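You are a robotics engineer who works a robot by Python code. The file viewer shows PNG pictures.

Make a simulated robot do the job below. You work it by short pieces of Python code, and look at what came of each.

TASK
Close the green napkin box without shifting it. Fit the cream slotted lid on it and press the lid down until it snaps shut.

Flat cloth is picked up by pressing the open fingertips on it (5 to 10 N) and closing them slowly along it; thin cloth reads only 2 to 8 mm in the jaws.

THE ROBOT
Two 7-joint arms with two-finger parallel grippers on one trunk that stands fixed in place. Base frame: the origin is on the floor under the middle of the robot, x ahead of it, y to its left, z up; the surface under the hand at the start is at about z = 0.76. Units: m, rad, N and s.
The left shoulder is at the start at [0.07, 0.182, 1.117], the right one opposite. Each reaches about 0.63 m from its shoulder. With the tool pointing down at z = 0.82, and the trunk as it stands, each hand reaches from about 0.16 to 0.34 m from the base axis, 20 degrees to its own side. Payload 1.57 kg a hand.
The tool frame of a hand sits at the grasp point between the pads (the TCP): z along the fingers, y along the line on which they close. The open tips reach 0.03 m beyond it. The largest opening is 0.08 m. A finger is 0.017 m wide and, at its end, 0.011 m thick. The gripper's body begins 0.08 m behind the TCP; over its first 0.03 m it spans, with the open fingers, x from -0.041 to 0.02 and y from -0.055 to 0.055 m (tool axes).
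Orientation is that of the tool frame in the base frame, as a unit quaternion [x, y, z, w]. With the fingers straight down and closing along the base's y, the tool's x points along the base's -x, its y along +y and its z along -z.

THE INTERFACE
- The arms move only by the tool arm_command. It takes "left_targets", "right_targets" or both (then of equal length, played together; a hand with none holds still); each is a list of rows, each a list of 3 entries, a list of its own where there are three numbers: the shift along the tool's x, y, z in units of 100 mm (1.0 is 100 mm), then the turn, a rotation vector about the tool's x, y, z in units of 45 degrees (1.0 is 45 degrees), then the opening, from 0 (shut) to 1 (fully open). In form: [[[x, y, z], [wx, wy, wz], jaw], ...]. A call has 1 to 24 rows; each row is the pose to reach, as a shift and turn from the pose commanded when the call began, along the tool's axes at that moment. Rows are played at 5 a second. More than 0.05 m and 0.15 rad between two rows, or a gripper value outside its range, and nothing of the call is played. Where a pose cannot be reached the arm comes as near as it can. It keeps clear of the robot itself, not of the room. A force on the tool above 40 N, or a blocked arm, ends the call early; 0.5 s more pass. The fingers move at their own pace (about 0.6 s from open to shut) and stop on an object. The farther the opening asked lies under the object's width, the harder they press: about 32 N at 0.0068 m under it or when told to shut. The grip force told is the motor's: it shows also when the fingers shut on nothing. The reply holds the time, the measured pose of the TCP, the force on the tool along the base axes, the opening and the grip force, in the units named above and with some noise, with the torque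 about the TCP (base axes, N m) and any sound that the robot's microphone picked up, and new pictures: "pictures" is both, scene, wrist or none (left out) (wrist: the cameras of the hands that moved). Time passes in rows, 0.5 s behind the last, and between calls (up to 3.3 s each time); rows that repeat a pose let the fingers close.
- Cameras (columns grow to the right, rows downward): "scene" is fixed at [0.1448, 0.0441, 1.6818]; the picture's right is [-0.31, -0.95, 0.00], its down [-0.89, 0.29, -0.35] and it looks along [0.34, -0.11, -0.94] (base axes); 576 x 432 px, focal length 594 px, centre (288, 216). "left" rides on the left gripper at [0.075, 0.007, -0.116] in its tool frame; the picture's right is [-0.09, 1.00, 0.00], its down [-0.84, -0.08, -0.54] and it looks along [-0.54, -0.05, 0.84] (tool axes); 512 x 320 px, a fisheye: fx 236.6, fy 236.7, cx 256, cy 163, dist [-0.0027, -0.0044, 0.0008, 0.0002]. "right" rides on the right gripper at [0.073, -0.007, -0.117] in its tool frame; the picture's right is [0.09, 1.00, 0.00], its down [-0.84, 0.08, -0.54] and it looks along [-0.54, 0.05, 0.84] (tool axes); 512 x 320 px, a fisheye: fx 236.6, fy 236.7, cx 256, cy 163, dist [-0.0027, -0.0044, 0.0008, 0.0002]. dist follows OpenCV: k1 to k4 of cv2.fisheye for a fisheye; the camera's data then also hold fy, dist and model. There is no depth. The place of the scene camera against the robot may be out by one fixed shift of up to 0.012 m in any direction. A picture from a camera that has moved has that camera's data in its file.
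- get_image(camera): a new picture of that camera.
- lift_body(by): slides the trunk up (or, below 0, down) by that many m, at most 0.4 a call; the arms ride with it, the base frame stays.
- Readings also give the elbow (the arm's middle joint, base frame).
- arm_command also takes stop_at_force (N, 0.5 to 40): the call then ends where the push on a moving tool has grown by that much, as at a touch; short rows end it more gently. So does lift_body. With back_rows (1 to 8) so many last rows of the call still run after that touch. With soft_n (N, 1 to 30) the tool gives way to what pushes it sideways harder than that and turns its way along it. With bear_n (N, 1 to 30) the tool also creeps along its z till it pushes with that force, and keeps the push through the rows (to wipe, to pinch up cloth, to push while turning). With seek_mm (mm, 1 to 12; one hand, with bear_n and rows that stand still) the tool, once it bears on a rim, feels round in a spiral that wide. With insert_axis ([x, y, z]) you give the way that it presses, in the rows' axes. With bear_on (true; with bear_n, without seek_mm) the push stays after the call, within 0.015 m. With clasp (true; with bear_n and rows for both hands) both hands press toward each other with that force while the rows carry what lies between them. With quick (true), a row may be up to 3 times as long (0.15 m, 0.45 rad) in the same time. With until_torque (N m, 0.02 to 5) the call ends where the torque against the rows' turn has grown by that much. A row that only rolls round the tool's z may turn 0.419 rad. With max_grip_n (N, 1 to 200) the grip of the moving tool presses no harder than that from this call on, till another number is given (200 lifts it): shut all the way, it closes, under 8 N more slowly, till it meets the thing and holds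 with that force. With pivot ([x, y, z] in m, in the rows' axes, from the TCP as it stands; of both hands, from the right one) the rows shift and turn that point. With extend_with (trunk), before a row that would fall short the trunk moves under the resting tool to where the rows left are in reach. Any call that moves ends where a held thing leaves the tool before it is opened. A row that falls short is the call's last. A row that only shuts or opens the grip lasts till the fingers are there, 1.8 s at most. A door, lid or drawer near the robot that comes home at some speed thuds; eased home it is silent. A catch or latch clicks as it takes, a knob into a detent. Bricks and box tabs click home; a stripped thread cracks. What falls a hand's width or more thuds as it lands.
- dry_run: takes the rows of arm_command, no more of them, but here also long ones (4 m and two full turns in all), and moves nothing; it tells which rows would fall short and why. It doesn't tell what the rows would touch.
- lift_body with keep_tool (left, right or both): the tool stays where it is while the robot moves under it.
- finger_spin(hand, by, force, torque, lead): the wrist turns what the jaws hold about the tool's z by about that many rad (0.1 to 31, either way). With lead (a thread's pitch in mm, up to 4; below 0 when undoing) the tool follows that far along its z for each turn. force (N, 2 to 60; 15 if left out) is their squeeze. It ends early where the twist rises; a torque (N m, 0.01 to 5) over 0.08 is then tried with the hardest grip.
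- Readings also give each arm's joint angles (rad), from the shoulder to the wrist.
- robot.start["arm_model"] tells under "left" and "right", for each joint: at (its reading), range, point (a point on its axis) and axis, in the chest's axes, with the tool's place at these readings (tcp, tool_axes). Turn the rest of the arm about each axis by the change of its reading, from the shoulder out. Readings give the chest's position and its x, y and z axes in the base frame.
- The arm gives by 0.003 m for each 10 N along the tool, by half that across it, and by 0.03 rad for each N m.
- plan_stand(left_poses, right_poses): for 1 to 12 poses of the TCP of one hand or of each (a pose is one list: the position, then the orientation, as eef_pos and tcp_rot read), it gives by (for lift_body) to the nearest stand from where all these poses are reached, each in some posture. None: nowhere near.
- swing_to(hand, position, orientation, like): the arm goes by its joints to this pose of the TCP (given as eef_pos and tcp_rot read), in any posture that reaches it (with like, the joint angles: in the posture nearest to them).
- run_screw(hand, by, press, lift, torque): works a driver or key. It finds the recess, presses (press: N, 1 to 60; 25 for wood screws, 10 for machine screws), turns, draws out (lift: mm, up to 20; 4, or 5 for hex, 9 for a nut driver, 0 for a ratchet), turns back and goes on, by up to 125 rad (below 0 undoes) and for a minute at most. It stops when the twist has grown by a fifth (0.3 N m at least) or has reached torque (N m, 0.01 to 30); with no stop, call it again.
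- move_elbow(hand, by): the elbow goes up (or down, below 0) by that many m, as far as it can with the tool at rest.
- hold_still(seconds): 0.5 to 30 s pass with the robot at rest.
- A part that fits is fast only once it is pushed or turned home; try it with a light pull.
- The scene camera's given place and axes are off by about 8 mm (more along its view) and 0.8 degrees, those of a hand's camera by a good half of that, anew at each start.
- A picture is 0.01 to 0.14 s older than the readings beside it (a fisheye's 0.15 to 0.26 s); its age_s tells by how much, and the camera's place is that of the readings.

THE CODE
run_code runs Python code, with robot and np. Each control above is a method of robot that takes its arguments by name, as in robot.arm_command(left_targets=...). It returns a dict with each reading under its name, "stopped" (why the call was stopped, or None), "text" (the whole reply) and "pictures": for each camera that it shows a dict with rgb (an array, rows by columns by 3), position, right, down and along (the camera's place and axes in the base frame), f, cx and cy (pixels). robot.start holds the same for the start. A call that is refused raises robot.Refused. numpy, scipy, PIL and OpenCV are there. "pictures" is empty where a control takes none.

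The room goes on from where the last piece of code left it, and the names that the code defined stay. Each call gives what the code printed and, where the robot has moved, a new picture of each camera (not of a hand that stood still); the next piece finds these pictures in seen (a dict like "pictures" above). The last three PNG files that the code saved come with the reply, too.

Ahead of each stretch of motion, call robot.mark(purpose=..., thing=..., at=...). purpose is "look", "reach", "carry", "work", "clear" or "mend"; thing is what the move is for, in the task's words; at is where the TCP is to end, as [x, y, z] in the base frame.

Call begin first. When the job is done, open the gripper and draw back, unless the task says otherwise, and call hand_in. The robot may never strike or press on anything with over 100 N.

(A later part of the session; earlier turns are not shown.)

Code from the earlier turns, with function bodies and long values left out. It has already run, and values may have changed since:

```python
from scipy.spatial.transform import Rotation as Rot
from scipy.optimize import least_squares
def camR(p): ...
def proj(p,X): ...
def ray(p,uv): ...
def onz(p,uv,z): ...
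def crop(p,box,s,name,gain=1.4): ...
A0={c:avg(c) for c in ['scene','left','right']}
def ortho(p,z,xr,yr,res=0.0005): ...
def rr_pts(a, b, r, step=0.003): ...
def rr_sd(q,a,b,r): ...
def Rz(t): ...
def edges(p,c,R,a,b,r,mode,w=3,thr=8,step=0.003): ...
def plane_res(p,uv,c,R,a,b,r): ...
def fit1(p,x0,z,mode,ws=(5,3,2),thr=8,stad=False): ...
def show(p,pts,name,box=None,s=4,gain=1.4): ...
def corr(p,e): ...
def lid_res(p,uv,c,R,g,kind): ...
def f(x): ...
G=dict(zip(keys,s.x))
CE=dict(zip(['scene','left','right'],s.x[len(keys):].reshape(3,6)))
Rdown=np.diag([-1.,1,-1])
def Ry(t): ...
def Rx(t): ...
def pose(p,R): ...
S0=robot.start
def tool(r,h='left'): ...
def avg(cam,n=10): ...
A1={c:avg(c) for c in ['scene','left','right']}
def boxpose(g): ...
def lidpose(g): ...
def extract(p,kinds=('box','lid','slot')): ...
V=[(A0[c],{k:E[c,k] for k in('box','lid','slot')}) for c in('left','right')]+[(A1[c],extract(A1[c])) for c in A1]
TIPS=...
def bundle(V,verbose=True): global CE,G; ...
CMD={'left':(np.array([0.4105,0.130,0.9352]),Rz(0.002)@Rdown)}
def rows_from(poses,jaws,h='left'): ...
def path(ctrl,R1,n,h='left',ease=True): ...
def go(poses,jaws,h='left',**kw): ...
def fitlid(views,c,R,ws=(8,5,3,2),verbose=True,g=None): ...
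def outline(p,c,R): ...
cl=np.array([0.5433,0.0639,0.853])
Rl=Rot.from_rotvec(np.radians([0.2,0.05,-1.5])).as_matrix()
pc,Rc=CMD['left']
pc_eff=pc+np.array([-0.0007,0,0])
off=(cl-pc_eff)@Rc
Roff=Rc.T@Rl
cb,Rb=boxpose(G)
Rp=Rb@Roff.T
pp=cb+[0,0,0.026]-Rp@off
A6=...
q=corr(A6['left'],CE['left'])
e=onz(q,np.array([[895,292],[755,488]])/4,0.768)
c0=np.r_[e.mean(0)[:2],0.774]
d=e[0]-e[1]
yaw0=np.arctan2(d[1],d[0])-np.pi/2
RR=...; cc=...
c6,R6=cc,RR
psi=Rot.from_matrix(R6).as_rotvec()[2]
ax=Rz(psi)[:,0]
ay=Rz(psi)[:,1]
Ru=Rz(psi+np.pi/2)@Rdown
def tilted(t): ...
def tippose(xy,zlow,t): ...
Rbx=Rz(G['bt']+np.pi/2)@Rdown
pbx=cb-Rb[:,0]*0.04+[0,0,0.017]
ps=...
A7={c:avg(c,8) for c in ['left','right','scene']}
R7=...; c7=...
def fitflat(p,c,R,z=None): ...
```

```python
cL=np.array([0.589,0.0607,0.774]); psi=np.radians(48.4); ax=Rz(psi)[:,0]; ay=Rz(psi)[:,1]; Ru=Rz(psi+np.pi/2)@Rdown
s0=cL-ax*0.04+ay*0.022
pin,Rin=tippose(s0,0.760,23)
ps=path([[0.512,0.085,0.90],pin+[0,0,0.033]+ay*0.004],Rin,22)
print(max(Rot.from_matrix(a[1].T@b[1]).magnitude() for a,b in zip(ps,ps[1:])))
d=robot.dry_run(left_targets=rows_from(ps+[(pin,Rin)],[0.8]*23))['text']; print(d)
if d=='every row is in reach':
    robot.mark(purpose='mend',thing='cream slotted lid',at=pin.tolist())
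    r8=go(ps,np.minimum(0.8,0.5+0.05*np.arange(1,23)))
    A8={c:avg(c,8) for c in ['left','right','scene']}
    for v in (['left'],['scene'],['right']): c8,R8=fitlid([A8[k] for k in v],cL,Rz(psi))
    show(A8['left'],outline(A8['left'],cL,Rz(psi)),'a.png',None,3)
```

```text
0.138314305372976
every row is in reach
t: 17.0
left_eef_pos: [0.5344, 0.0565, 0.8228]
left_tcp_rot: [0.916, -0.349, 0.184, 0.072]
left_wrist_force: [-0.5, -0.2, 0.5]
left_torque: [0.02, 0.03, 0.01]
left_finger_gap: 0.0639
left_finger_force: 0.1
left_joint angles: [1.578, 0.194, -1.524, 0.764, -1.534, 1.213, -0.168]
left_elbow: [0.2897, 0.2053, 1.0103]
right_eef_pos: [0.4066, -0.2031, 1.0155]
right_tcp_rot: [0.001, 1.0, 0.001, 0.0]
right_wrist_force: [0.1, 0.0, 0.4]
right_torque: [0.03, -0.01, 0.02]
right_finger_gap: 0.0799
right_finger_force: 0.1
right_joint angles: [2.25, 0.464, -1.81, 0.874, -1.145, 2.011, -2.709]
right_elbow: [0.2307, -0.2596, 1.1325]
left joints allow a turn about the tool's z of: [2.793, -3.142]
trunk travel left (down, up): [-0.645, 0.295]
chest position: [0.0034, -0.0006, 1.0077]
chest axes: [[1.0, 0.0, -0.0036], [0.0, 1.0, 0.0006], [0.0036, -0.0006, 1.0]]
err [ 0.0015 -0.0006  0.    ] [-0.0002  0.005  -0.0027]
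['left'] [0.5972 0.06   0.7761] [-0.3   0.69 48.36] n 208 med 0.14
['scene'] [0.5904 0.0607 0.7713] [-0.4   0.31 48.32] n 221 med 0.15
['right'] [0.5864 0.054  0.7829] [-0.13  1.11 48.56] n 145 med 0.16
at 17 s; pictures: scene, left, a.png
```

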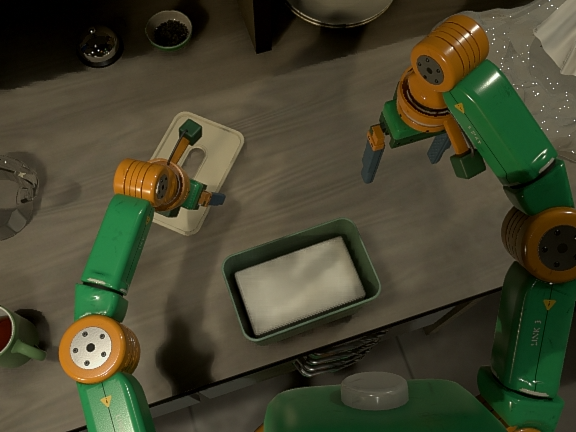

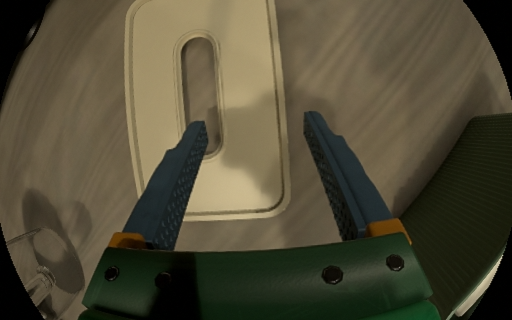

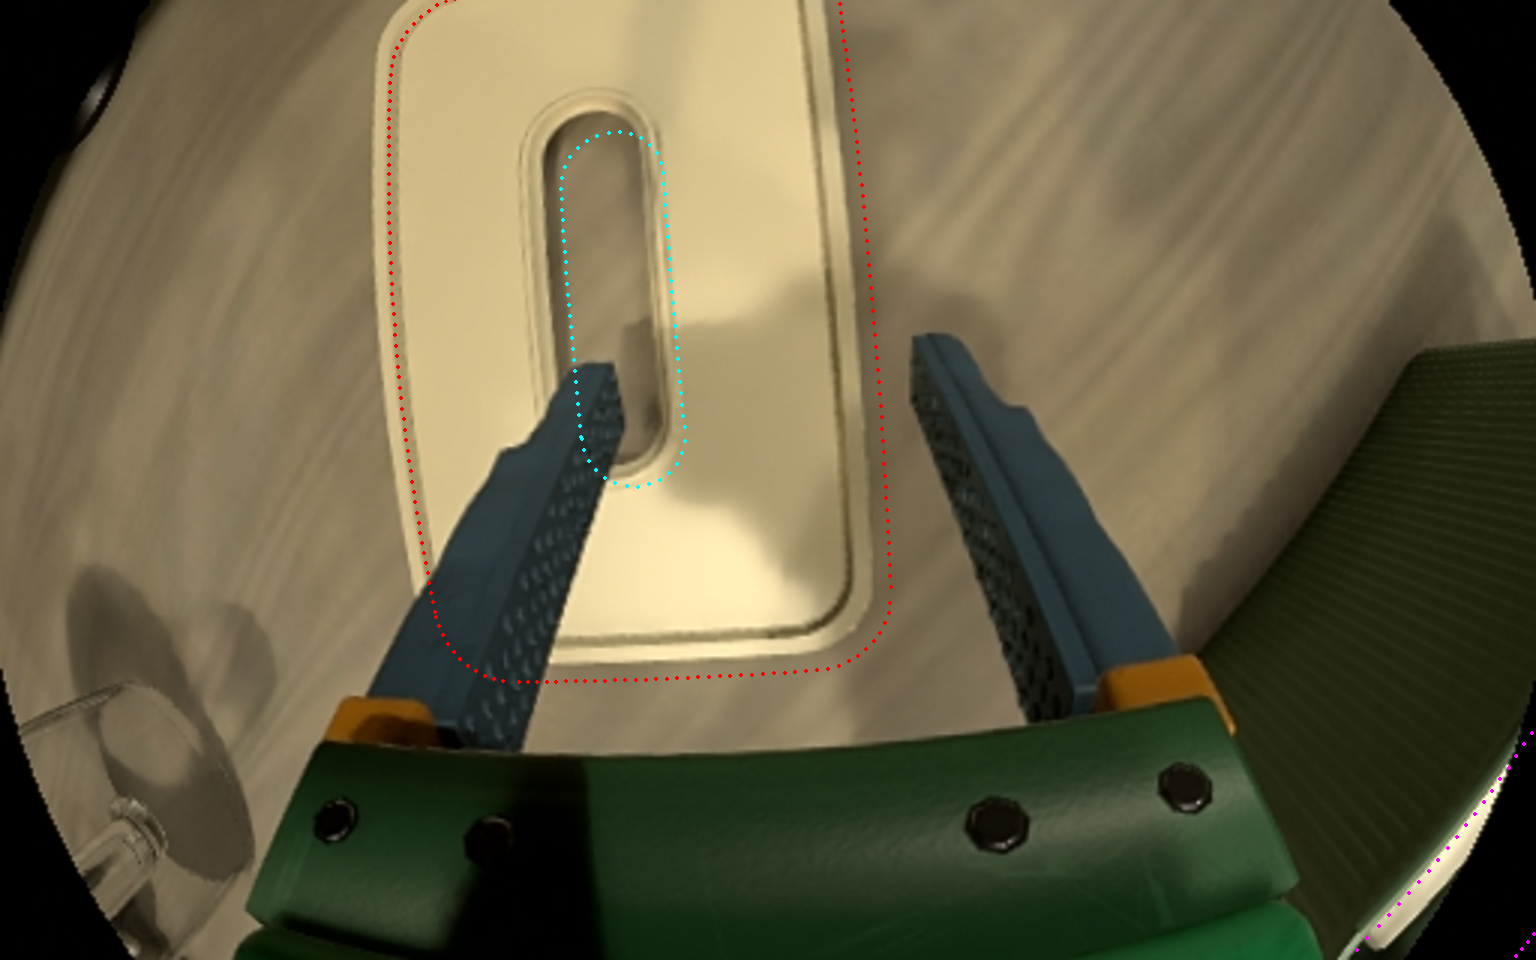

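```python
def ext_at(p,c,R,w=2):
    q=corr(p,CE[p['cam']]); g=G; o={}
    o['lid']=edges(q,c-R[:,2]*g['lt']/2,R,g['la'],g['lb'],g['lr'],'out',w,6)
    o['slot']=edges(q,c-R[:,2]*(g['sd']+g['st']/2),R,g['sa']-.0007,g['sb']-.0005,g['sa']-.0007,'in',w,6)
    return {k:uv[np.abs(lid_res(q,uv,c,R,g,k))<0.001] for k,uv in o.items()}
for k in ('left','scene'):
    cc,RR=fitlid([A8[k]],cL,Rz(psi),verbose=False); A8[k]['lp']='2'; V.append((A8[k],ext_at(A8[k],cc,RR)))
G.update(lx2=0.592,ly2=0.061,lth2=psi)
def lidpose(g,s=''): return np.array([g['lx'+s],g['ly'+s],g['lz']]),Rz(g['lth'+s])
def bundle(V,verbose=True):
    global G,CE,VE
    keys=[k for k in G]; n=len(keys)
    def f(x):
        g=dict(zip(keys,x)); e=dict(zip(['scene','left','right'],x[n:n+18].reshape(3,6))); ve=x[n+18:].reshape(-1,6); r=[]
        for (p,o),v in zip(V,ve):
            q=corr(p,e[p['cam']]+v); r.append(v/(np.array([.0007]*3+[.002]*3) if p['cam']!='scene' else 1e-5))
            for k,uv in o.items():
                r.append((plane_res(q,uv,*boxpose(g),g['ba'],g['bb'],g['br']) if k=='box' else lid_res(q,uv,*lidpose(g,p.get('lp','')),g,k))/0.001)
        for c in e: r.append(e[c]/(np.array([.008,.008,.012,.01,.01,.01]) if c=='scene' else np.array([.003,.003,.005,.006,.006,.006])))
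        T=np.array([[1,1,1],[-1,1,1],[1,-1,1],[-1,-1,1]])*[g['fw'],g['fy'],g['fz']]+[g['fx'],0,0]
        for h in TIPS:
            p0,R0=tool(S0,h); r.append((proj(corr(A0[h],e[h]),p0+T@R0.T)-TIPS[h]).ravel()/1.5)
        p0,R0=tool(S0,'right'); r.append((proj(corr(A0['scene'],e['scene']),p0+T[2:]@R0.T)-[(455,120.8),(449,109)]).ravel()/1.5)
        p0,R0=tool(S0,'left'); r.append((proj(corr(A0['right'],e['right']),p0+np.array([T[:2].mean(0)])@R0.T)-[(485,141.2)]).ravel()/1.0)
        r.append([(g['fy']-.04)/.0005,(g['fz']-.03)/.002,g['fx']/.003])
        return np.concatenate(r)
    s=least_squares(f,np.r_[list(G.values()),np.concatenate(list(CE.values())),np.zeros(6*len(V))],x_scale=0.01)
    sd=np.sqrt(np.diag(np.linalg.pinv(s.jac.T@s.jac)))
    G=dict(zip(keys,s.x)); CE=dict(zip(['scene','left','right'],s.x[n:n+18].reshape(3,6))); VE=s.x[n+18:].reshape(-1,6)
    if verbose:
        print('; '.join(f'{k} {v:.4f}±{d:.4f}' for k,v,d in zip(keys,s.x,sd))); print({k:v.round(4) for k,v in CE.items()}); print(VE.round(4)); print(s.fun.std(),s.fun[-25:].round(1))
bundle(V)
for v in (['left'],['scene'],['right']): fitlid([A8[k] for k in v],*lidpose(G,'2'))
show(A8['right'],outline(A8['right'],*lidpose(G,'2')),'a.png',(330,130,450,230),10)
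```

```text
bx 0.3353±0.0007; by -0.0492±0.0005; bz 0.8814±0.0015; bt 0.0335±0.0021; ba 0.0612±0.0001; bb 0.0986±0.0002; br 0.0191±0.0003; lx 0.5744±0.0007; ly 0.0695±0.0004; lz 0.7733±0.0015; lth 0.0006±0.0021; la 0.0655±0.0002; lb 0.1026±0.0002; lr 0.0208±0.0003; lt 0.0017±0.0004; sd 0.0071±0.0002; st -0.0014±0.0003; sa 0.0143±0.0001; sb 0.0491±0.0002; fw 0.0074±0.0004; fy 0.0404±0.0004; fz 0.0287±0.0015; fx -0.0007±0.0009; lx2 0.5935±0.0007; ly2 0.0612±0.0005; lth2 0.8430±0.0025
{'scene': array([-0.0004,  0.0034,  0.0052,  0.0016,  0.0153,  0.0004]), 'left': array([ 0.0008,  0.0073,  0.0109,  0.0012,  0.0001, -0.0012]), 'right': array([ 0.0044,  0.0044, -0.0026,  0.0023, -0.0101,  0.0001])}
[[-0.0002 -0.0002 -0.0006 -0.0003  0.0015  0.0015]
 [ 0.0005 -0.0002 -0.0004 -0.0013 -0.0009 -0.0013]
 [ 0.      0.      0.     -0.      0.     -0.    ]
 [ 0.0009  0.0004  0.0008  0.0008  0.0013  0.001 ]
 [ 0.0001  0.0014  0.0004  0.0004  0.0001  0.0006]
 [-0.0008 -0.0001  0.0016  0.0008 -0.0008 -0.0013]
 [ 0.     -0.0009 -0.0013  0.     -0.001  -0.001 ]
 [ 0.0009  0.0003 -0.0004  0.0002  0.      0.    ]
 [-0.     -0.     -0.      0.     -0.      0.    ]]
0.36556494788557836 [-0.2  0.7 -0.5 -0.4 -0.5  1.1 -0.3  0.6 -0.5 -1.2 -1.   0.3  0.2 -1.1
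  0.4 -0.4 -0.3  0.   0.1  0.6  0.4  0.6  0.8 -0.6 -0.2]
['left'] [0.5946 0.0616 0.7732] [-0.12  0.6  48.34] n 207 med 0.12
['scene'] [0.5939 0.0612 0.7722] [-0.27  0.29 48.35] n 218 med 0.18
['right'] [0.5912 0.0559 0.7798] [-0.    0.81 48.61] n 144 med 0.2
at 17 s; pictures: a.png
```

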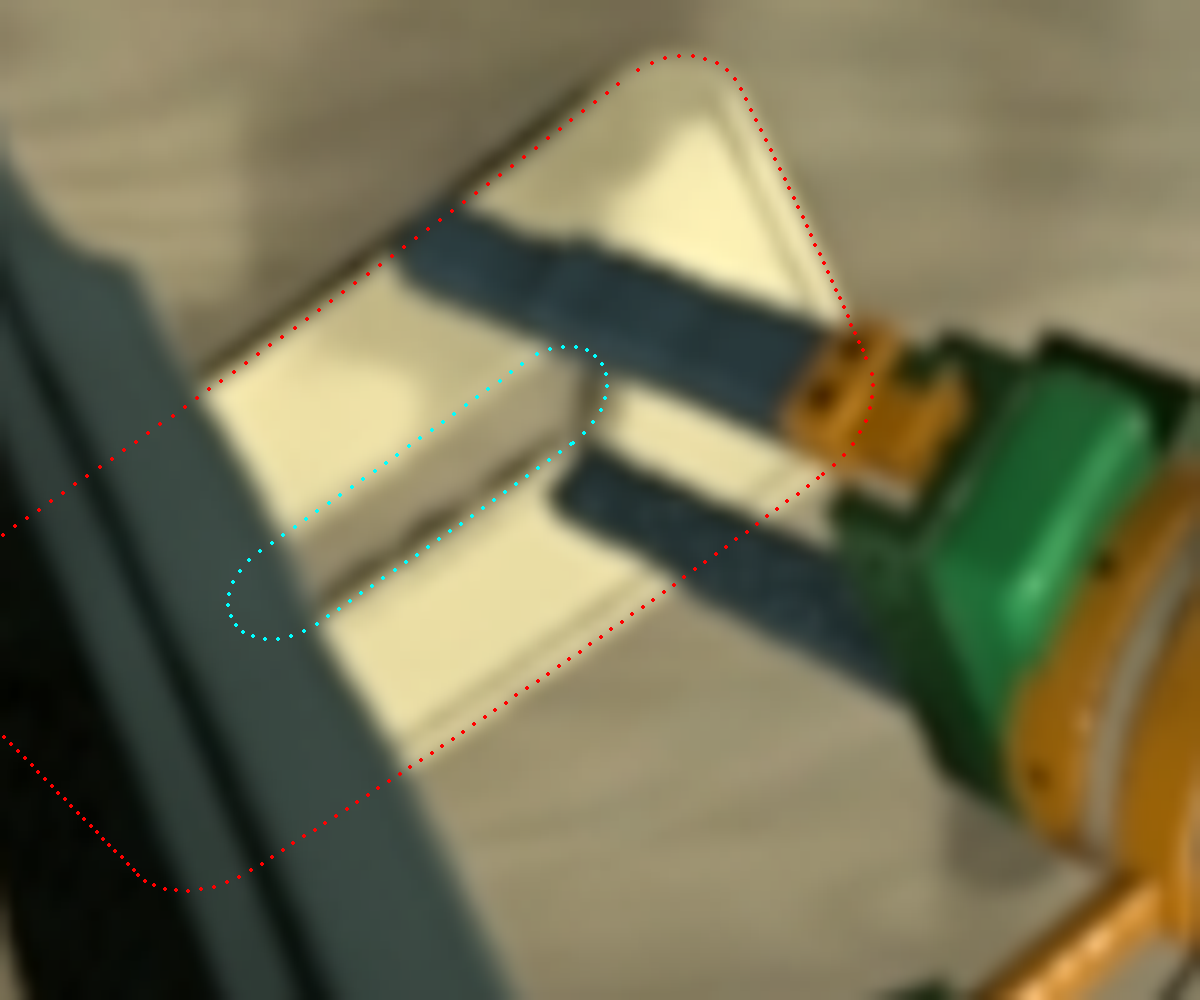

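```python
def tippose(xy,zlow,t):
    R=tilted(t); tip=np.r_[xy[:2],zlow+0.0075*abs(np.sin(np.radians(t)))]
    return tip-R@np.array([0,0,0.03]),R
cL=np.array([0.594,0.0613,0.7735]); psi=np.radians(48.3); ax=Rz(psi)[:,0]; ay=Rz(psi)[:,1]; Ru=Rz(psi+np.pi/2)@Rdown
s0=cL-ax*0.0378+ay*0.025
ps=[tippose(s0+ay*0.003-ax*0.002,0.785,23),tippose(s0+ay*0.001,0.776,23),tippose(s0,0.768,23),tippose(s0,0.763,23),tippose(s0+ay*0.002,0.762,23)]
D=0.147
for t in np.arange(1,15)/14:
    u=0.4*t+0.6*(3*t*t-2*t**3)
    ps.append(tippose(s0+ay*(0.002+D*u),0.762,23*max(0,1-u/0.9)))
pgr=tippose(s0+ay*(0.002+D-0.0395),0.761,0)
print(ps[-1][0],pgr[0])
d=robot.dry_run(left_targets=rows_from(ps+[pgr],[0.8]*(len(ps)+1)))['text']; print(d)
if d=='every row is in reach':
    robot.mark(purpose='mend',thing='cream slotted lid',at=ps[-1][0].tolist())
    r9=go(ps,0.8)
    A9={c:avg(c,8) for c in ['left','right','scene']}
    ce=cL+ay*(0.027+D-0.0395); print(ce)
    for v in (['scene'],['right'],['left']): c9,R9=fitlid([A9[k] for k in v],ce,Rz(psi),ws=(12,8,5,3,2))
    show(A9['left'],outline(A9['left'],c9,R9),'a.png',None,3)
```

```text
[0.43893925 0.14882716 0.792     ] [0.46843146 0.12255056 0.791     ]
every row is in reach
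t: 21.3
left_eef_pos: [0.4402, 0.1493, 0.7923]
left_tcp_rot: [0.934, -0.356, 0.001, 0.0]
left_wrist_force: [0.5, 0.3, 0.1]
left_torque: [-0.01, 0.03, 0.01]
left_finger_gap: 0.0639
left_finger_force: 0.0
left_joint angles: [1.597, 0.499, -1.641, 1.236, -1.532, 1.52, 0.007]
left_elbow: [0.2737, 0.2665, 1.0119]
right_eef_pos: [0.4064, -0.2026, 1.0156]
right_tcp_rot: [0.001, 1.0, 0.001, 0.0]
right_wrist_force: [-0.3, 0.0, 0.2]
right_torque: [-0.04, 0.01, 0.02]
right_finger_gap: 0.0799
right_finger_force: 0.0
right_joint angles: [2.248, 0.464, -1.81, 0.871, -1.145, 2.011, -2.71]
right_elbow: [0.2307, -0.2596, 1.1325]
left joints allow a turn about the tool's z of: [2.967, -2.967]
trunk travel left (down, up): [-0.645, 0.295]
chest position: [0.0031, -0.0001, 1.0077]
chest axes: [[1.0, 0.0, -0.0033], [0.0, 1.0, 0.0001], [0.0033, -0.0001, 1.0]]
err [0.0013 0.0005 0.0003] [-0.0007 -0.0019 -0.0005]
[0.49357716 0.15077348 0.7735    ]
['scene'] [0.4951 0.1481 0.7735] [ 0.45  0.28 47.65] n 188 med 0.21
['right'] [0.4954 0.1477 0.7741] [ 0.19 -0.18 47.87] n 217 med 0.23
['left'] [0.4948 0.1488 0.7738] [-0.12  0.29 47.49] n 180 med 0.1
at 21 s; pictures: scene, left, a.png
```

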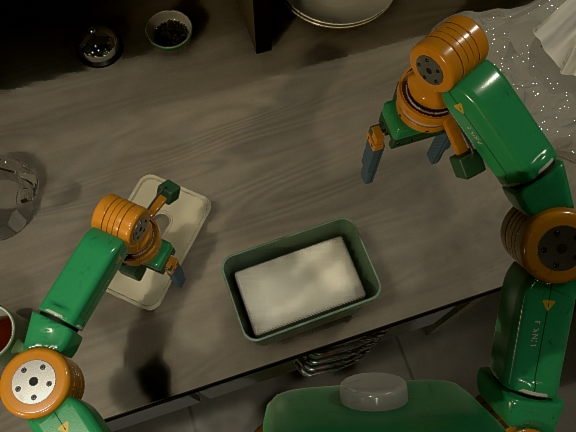

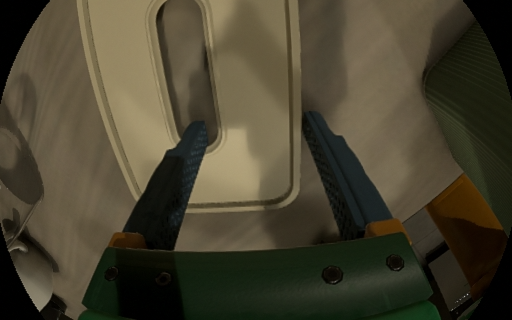

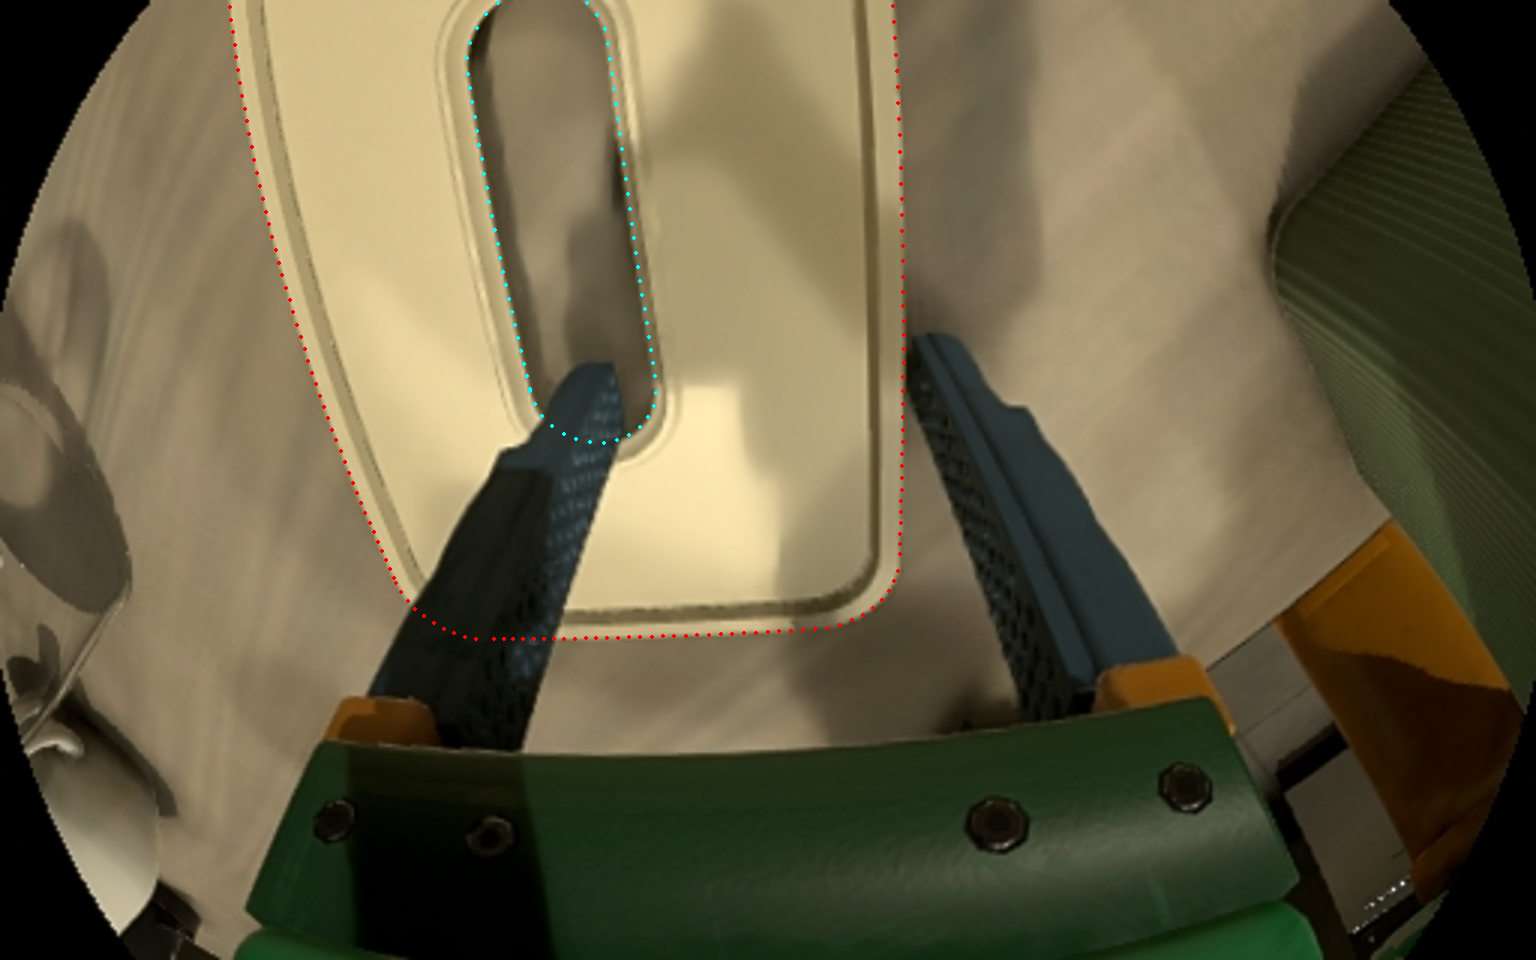

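```python
cL=np.array([0.4949,0.1486,0.7737]); psi=np.radians(47.6); ax=Rz(psi)[:,0]; ay=Rz(psi)[:,1]; Ru=Rz(psi+np.pi/2)@Rdown
pgr,_=tippose(cL-ax*0.04,0.7603,0)
ps=path([pgr+ay*0.01+[0,0,0.002],pgr],Ru,4)+[(pgr,Ru)]*3
robot.mark(purpose='mend',thing='cream slotted lid',at=pgr.tolist())
r10=go(ps,[0.8,0.8,0.78,0.75,0.75,0.5,0.5],max_grip_n=200)
A10={c:avg(c,8) for c in ['left','right','scene']}
for v in (['scene'],['right'],['left']): c10,R10=fitlid([A10[k] for k in v],cL,Rz(psi))
p1,R1=tool(r10); print('in tool',((c10-p1)@R1).round(4))
show(A10['left'],outline(A10['left'],c10,R10),'a.png',None,3)
```

```text
t: 23.3
left_eef_pos: [0.4682, 0.1191, 0.7912]
left_tcp_rot: [0.932, -0.362, -0.001, 0.002]
left_wrist_force: [0.2, -0.2, -0.2]
left_mean force: [-0.02, 0.07, -0.01]
left_torque: [-0.07, -0.06, 0.0]
left_finger_gap: 0.0505
left_finger_force: 32.1
left_joint angles: [1.581, 0.253, -1.632, 0.852, -1.522, 1.531, -0.145]
left_elbow: [0.2854, 0.2152, 1.0088]
right_eef_pos: [0.4064, -0.2029, 1.0155]
right_tcp_rot: [0.001, 1.0, 0.001, 0.0]
right_wrist_force: [0.5, -0.3, -1.1]
right_mean force: [-0.05, -0.02, -0.13]
right_torque: [0.0, 0.01, 0.01]
right_finger_gap: 0.0799
right_finger_force: 0.1
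right_joint angles: [2.248, 0.464, -1.81, 0.873, -1.145, 2.011, -2.709]
right_elbow: [0.2307, -0.2596, 1.1325]
left joints allow a turn about the tool's z of: [2.793, -3.142]
trunk travel left (down, up): [-0.645, 0.295]
chest position: [0.0032, -0.0004, 1.0077]
chest axes: [[1.0, 0.0, -0.0034], [0.0, 1.0, 0.0004], [0.0034, -0.0004, 1.0]]
err [0.0003 0.     0.0009] [-0.003   0.0033 -0.0009]
['scene'] [0.4975 0.1491 0.7679] [-1.26  0.93 47.26] n 151 med 0.23
['right'] [0.4963 0.149  0.7739] [ 0.33 -0.2  47.79] n 190 med 0.22
['left'] [0.4944 0.1513 0.7742] [-1.500e-01 -3.000e-02  4.757e+01] n 186 med 0.1
in tool [-0.0024 -0.0415  0.0168]
at 23 s; pictures: scene, left, a.png
```

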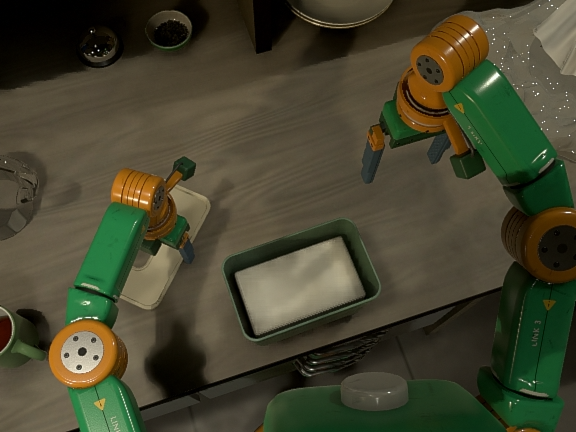

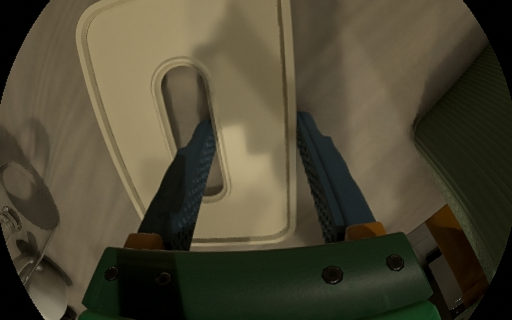

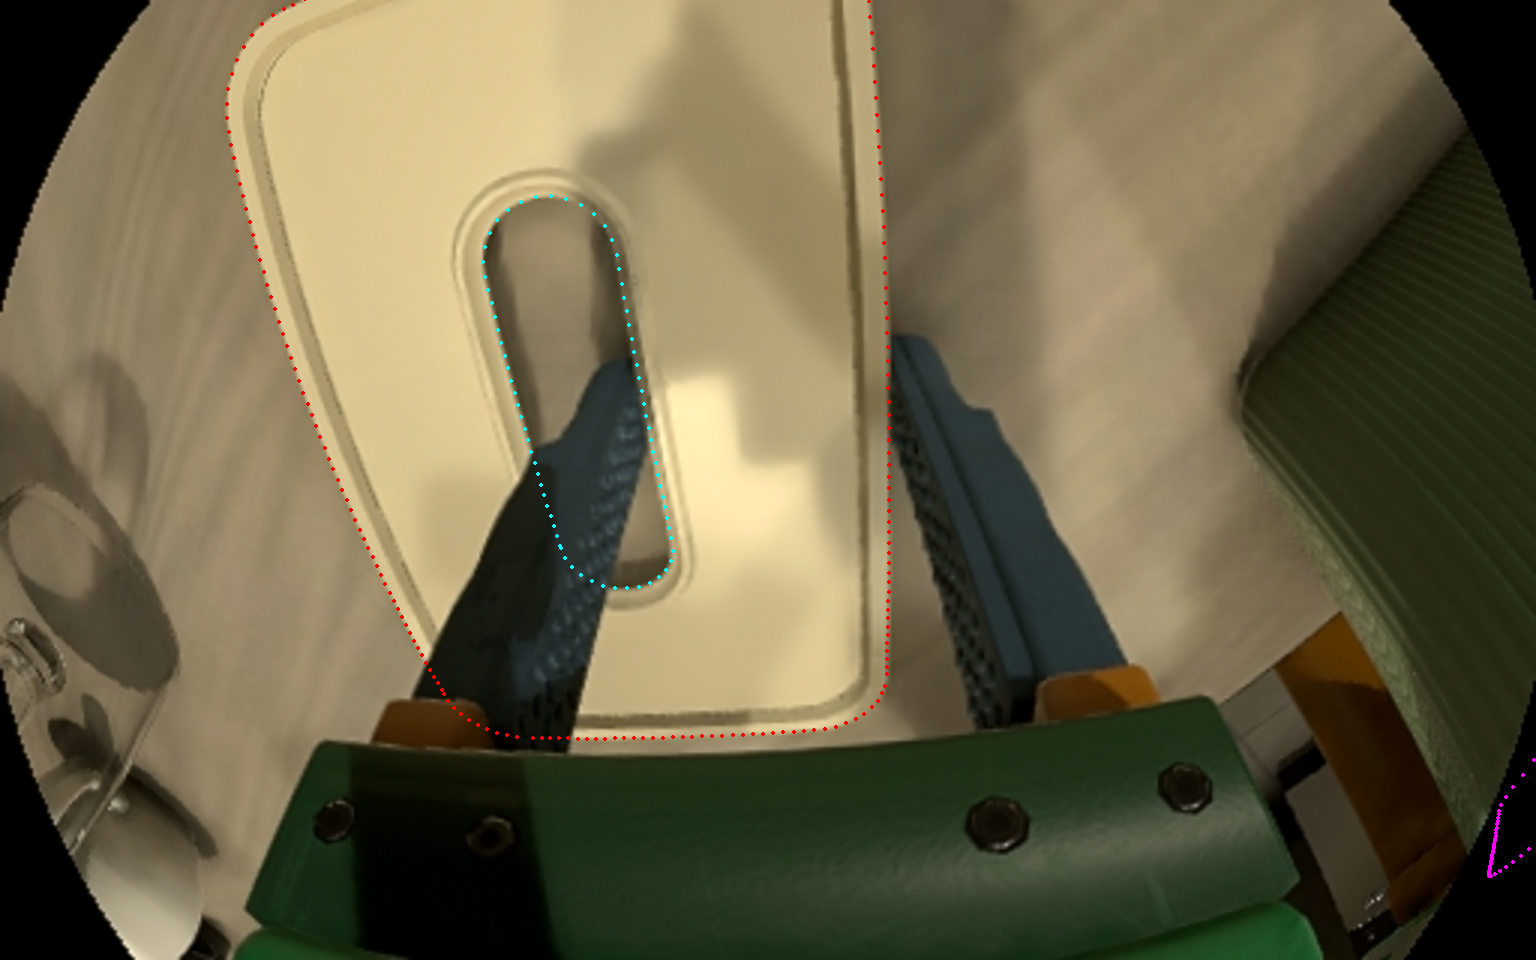

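```python
cb,Rb=boxpose(G)
robot.mark(purpose='carry',thing='cream slotted lid',at=[0.294,-0.051,0.902])
ps=path([pgr+[-0.004,0,0.035]],Ru,4)
r11=go(ps,0.5)
A11={c:avg(c,8) for c in ['left','right','scene']}
for v in (['scene'],['right'],['left']): c11,R11=fitlid([A11[k] for k in v],c10+[-0.004,0,0.035],R10)
def intool(p,r,c,R):
    p1,R1=tool(r); print('in tool',((c-p1)@R1).round(4),np.degrees(Rot.from_matrix(Rz(np.pi/2)@Rdown@R1.T@R).as_rotvec()).round(2))
    q=corr(p,CE['left']); print('in cam',((c-q['position'])@camR(q)).round(4),np.degrees(Rot.from_matrix(camR(q).T@R).as_euler('xyz')).round(2))
intool(A10['left'],r10,c10,R10); intool(A11['left'],r11,c11,R11)
show(A11['left'],outline(A10['left'],c10,R10),'a.png',None,3)
```

```text
t: 24.5
left_eef_pos: [0.4637, 0.1203, 0.8255]
left_tcp_rot: [0.932, -0.362, -0.001, 0.003]
left_wrist_force: [-0.9, -0.4, 0.1]
left_torque: [-0.01, 0.0, -0.01]
left_finger_gap: 0.0505
left_finger_force: 32.1
left_joint angles: [1.66, 0.278, -1.607, 0.901, -1.494, 1.613, -0.119]
left_elbow: [0.2864, 0.2211, 1.0259]
right_eef_pos: [0.4065, -0.2028, 1.0155]
right_tcp_rot: [0.001, 1.0, 0.001, 0.0]
right_wrist_force: [-0.7, -0.5, -0.6]
right_torque: [-0.01, 0.02, 0.01]
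right_finger_gap: 0.0799
right_finger_force: 0.0
right_joint angles: [2.25, 0.464, -1.81, 0.873, -1.145, 2.011, -2.709]
right_elbow: [0.2307, -0.2596, 1.1325]
left joints allow a turn about the tool's z of: [2.793, -3.142]
trunk travel left (down, up): [-0.645, 0.295]
chest position: [0.0033, -0.0004, 1.0077]
chest axes: [[1.0, 0.0, -0.0035], [0.0, 1.0, 0.0004], [0.0035, -0.0004, 1.0]]
err [-0.0002  0.0012  0.0002] [-0.0049  0.004  -0.0009]
['scene'] [0.4923 0.1496 0.807 ] [ 0.57 -0.47 47.67] n 152 med 0.24
['right'] [0.4927 0.1493 0.8063] [ 0.36 -0.35 47.62] n 206 med 0.27
['left'] [0.4906 0.1511 0.8079] [-1.300e-01  2.000e-02  4.767e+01] n 173 med 0.09
in tool [-0.0024 -0.0415  0.0168] [-0.17 -0.22  0.03]
in cam [-0.0406 -0.0118  0.1456] [147.26  -2.82 175.41]
in tool [-0.001  -0.041   0.0173] [-0.09 -0.29  0.12]
in cam [-0.0406 -0.0118  0.1456] [147.28  -2.8  175.37]
at 25 s; pictures: scene, left, a.png
```

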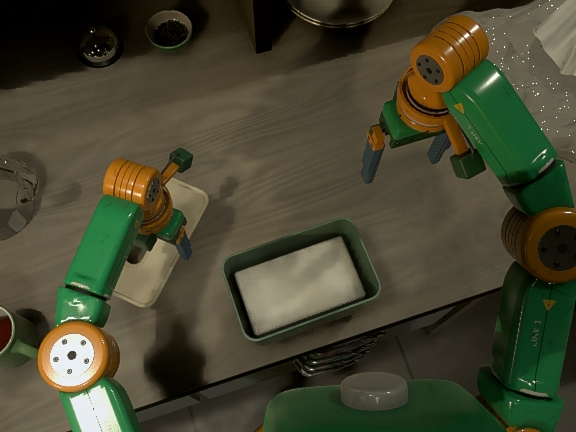

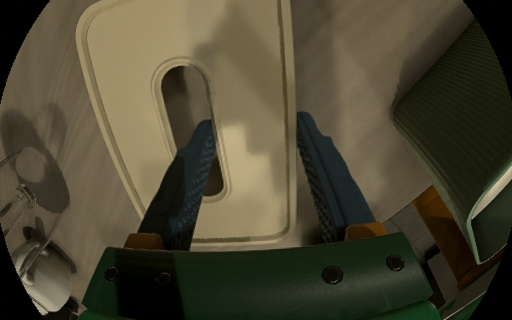

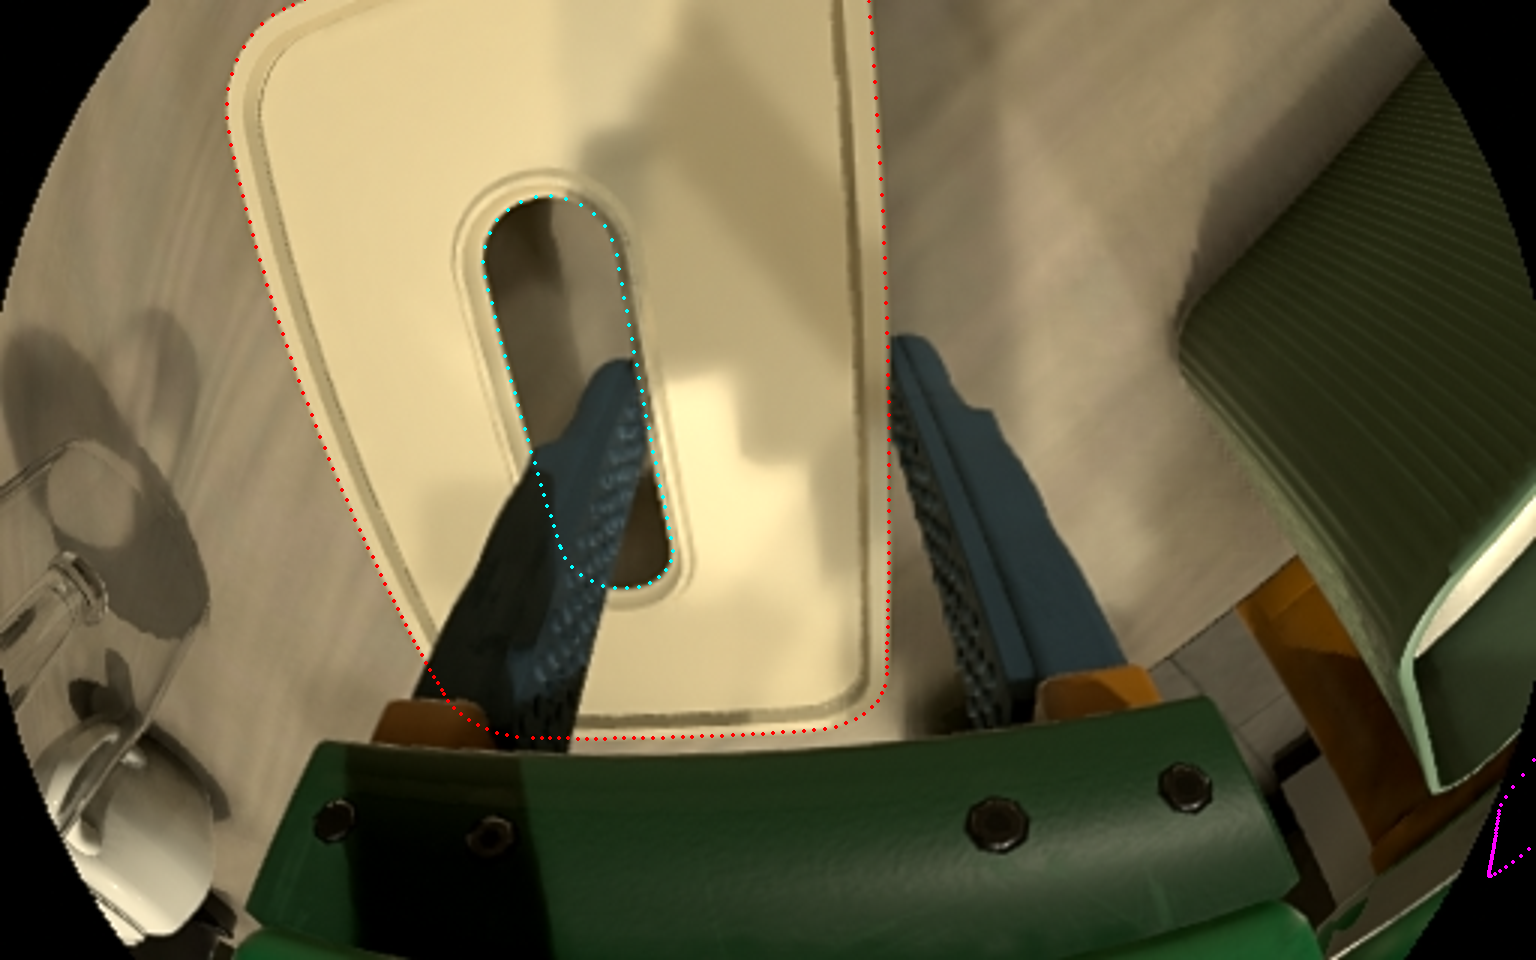

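```python
off=np.array([-0.0005,-0.0408,0.0172])
Rp=Rz(G['bt']+np.pi/2)@Rdown; Roff=Rp.T@Rb
pp=cb+[0,0,0.024]-Rp@off
ps=path([[0.458,0.122,0.935],[0.41,0.09,0.95],[0.30,-0.045,0.965],pp],Rp,20)
Pl,_=rr_pts(G['la']+0.012,G['lb'],G['lr']); Pl=np.c_[Pl,np.zeros(len(Pl))]
for p,R in ps:
    c=p+R@off; W=c+Pl@(R@Roff).T
    print(c.round(3),'side',rr_sd(((W-cb)@Rb)[:,:2],G['ba']+.002,G['bb']+.002,G['br']).min().round(3),'above',(c[2]-0.014-cb[2]).round(3))
print(robot.dry_run(left_targets=rows_from(ps+[(pp-[0,0,.03],Rp)],[0.5]*21))['text'])
```

```text
[0.491 0.149 0.82 ] side 0.066 above -0.075
[0.49  0.148 0.834] side 0.064 above -0.061
[0.488 0.146 0.848] side 0.061 above -0.047
[0.485 0.142 0.863] side 0.056 above -0.032
[0.48  0.137 0.877] side 0.048 above -0.019
[0.473 0.129 0.889] side 0.038 above -0.006
[0.464 0.119 0.9  ] side 0.024 above 0.005
[0.454 0.106 0.91 ] side 0.007 above 0.014
[0.441 0.092 0.917] side -0.012 above 0.022
[0.427 0.075 0.923] side -0.03 above 0.028
[0.413 0.057 0.927] side -0.046 above 0.032
[0.398 0.038 0.93 ] side -0.063 above 0.034
[0.384 0.019 0.93 ] side -0.062 above 0.035
[0.371 0.002 0.929] side -0.045 above 0.034
[ 0.36  -0.013  0.927] side -0.033 above 0.032
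[ 0.35  -0.026  0.924] side -0.023 above 0.029
[ 0.344 -0.036  0.92 ] side -0.014 above 0.024
[ 0.339 -0.043  0.915] side -0.006 above 0.02
[ 0.336 -0.047  0.91 ] side -0.001 above 0.015
[ 0.335 -0.049  0.905] side 0.002 above 0.01
every row is in reach
at 25 s; pictures: scene
```

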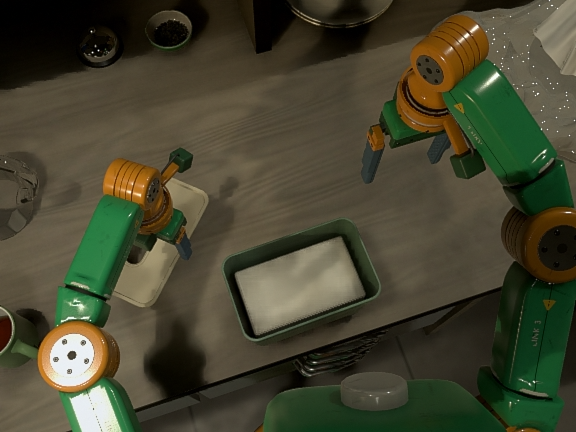

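```python
robot.mark(purpose='carry',thing='cream slotted lid',at=(pp-[0,0,0.02]).tolist())
r12=go(ps,0.5)
A12={c:avg(c,8) for c in ['left','right','scene']}
p1,R1=tool(r12)
for v in (['scene'],['right'],['scene','right'],['left']): c12,R12=fitlid([A12[k] for k in v],p1+R1@off,R1@Roff,ws=(5,3,2))
intool(A12['left'],r12,c12,R12); print(cb,np.degrees(G['bt']))
show(A12['left'],outline(A12['left'],c12,R12),'a.png',None,3)
show(A12['right'],outline(A12['right'],c12,R12),'b.png',(280,0,480,130),7)
show(A12['scene'],outline(A12['scene'],c12,R12),'c.png',(195,195,405,365),7)
```

```text
t: 29.3
left_eef_pos: [0.2943, -0.0513, 0.9239]
left_tcp_rot: [0.719, -0.695, 0.001, 0.004]
left_wrist_force: [0.1, 0.5, -0.9]
left_torque: [-0.01, 0.01, 0.04]
left_finger_gap: 0.0505
left_finger_force: 31.9
left_joint angles: [2.03, -0.047, -1.499, 1.442, -1.117, 1.665, -0.007]
left_elbow: [0.2625, 0.148, 1.105]
right_eef_pos: [0.4063, -0.2035, 1.0153]
right_tcp_rot: [0.001, 1.0, 0.001, 0.0]
right_wrist_force: [-0.1, 0.2, 0.0]
right_torque: [-0.02, -0.01, 0.0]
right_finger_gap: 0.0799
right_finger_force: 0.0
right_joint angles: [2.248, 0.459, -1.812, 0.862, -1.147, 2.012, -2.714]
right_elbow: [0.2325, -0.2568, 1.1343]
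left joints allow a turn about the tool's z of: [2.967, -3.665]
trunk travel left (down, up): [-0.645, 0.295]
chest position: [0.0028, -0.0019, 1.0081]
chest axes: [[1.0, 0.0, -0.0029], [0.0, 1.0, 0.0012], [0.0029, -0.0012, 1.0]]
err [-0.0003 -0.0002  0.0013] [-0.0071  0.0041  0.0004]
['scene'] [ 0.3342 -0.0486  0.9093] [-0.44  0.52  2.26] n 169 med 0.14
['right'] [ 0.3354 -0.049   0.9061] [ 0.11 -0.31  2.31] n 138 med 0.17
['scene', 'right'] [ 0.3349 -0.0491  0.9063] [-0.24 -1.03  2.27] n 309 med 0.26
['left'] [ 0.3347 -0.048   0.9064] [-0.14 -0.01  2.39] n 122 med 0.12
in tool [-0.0021 -0.0406  0.0173] [ 0.26 -0.26  0.45]
in cam [-0.0406 -0.0122  0.1455] [147.53  -2.82 175.15]
[ 0.33534127 -0.04924017  0.8813929 ] 1.9214363002329422
at 29 s; pictures: scene, left, a.png, b.png, c.png
```

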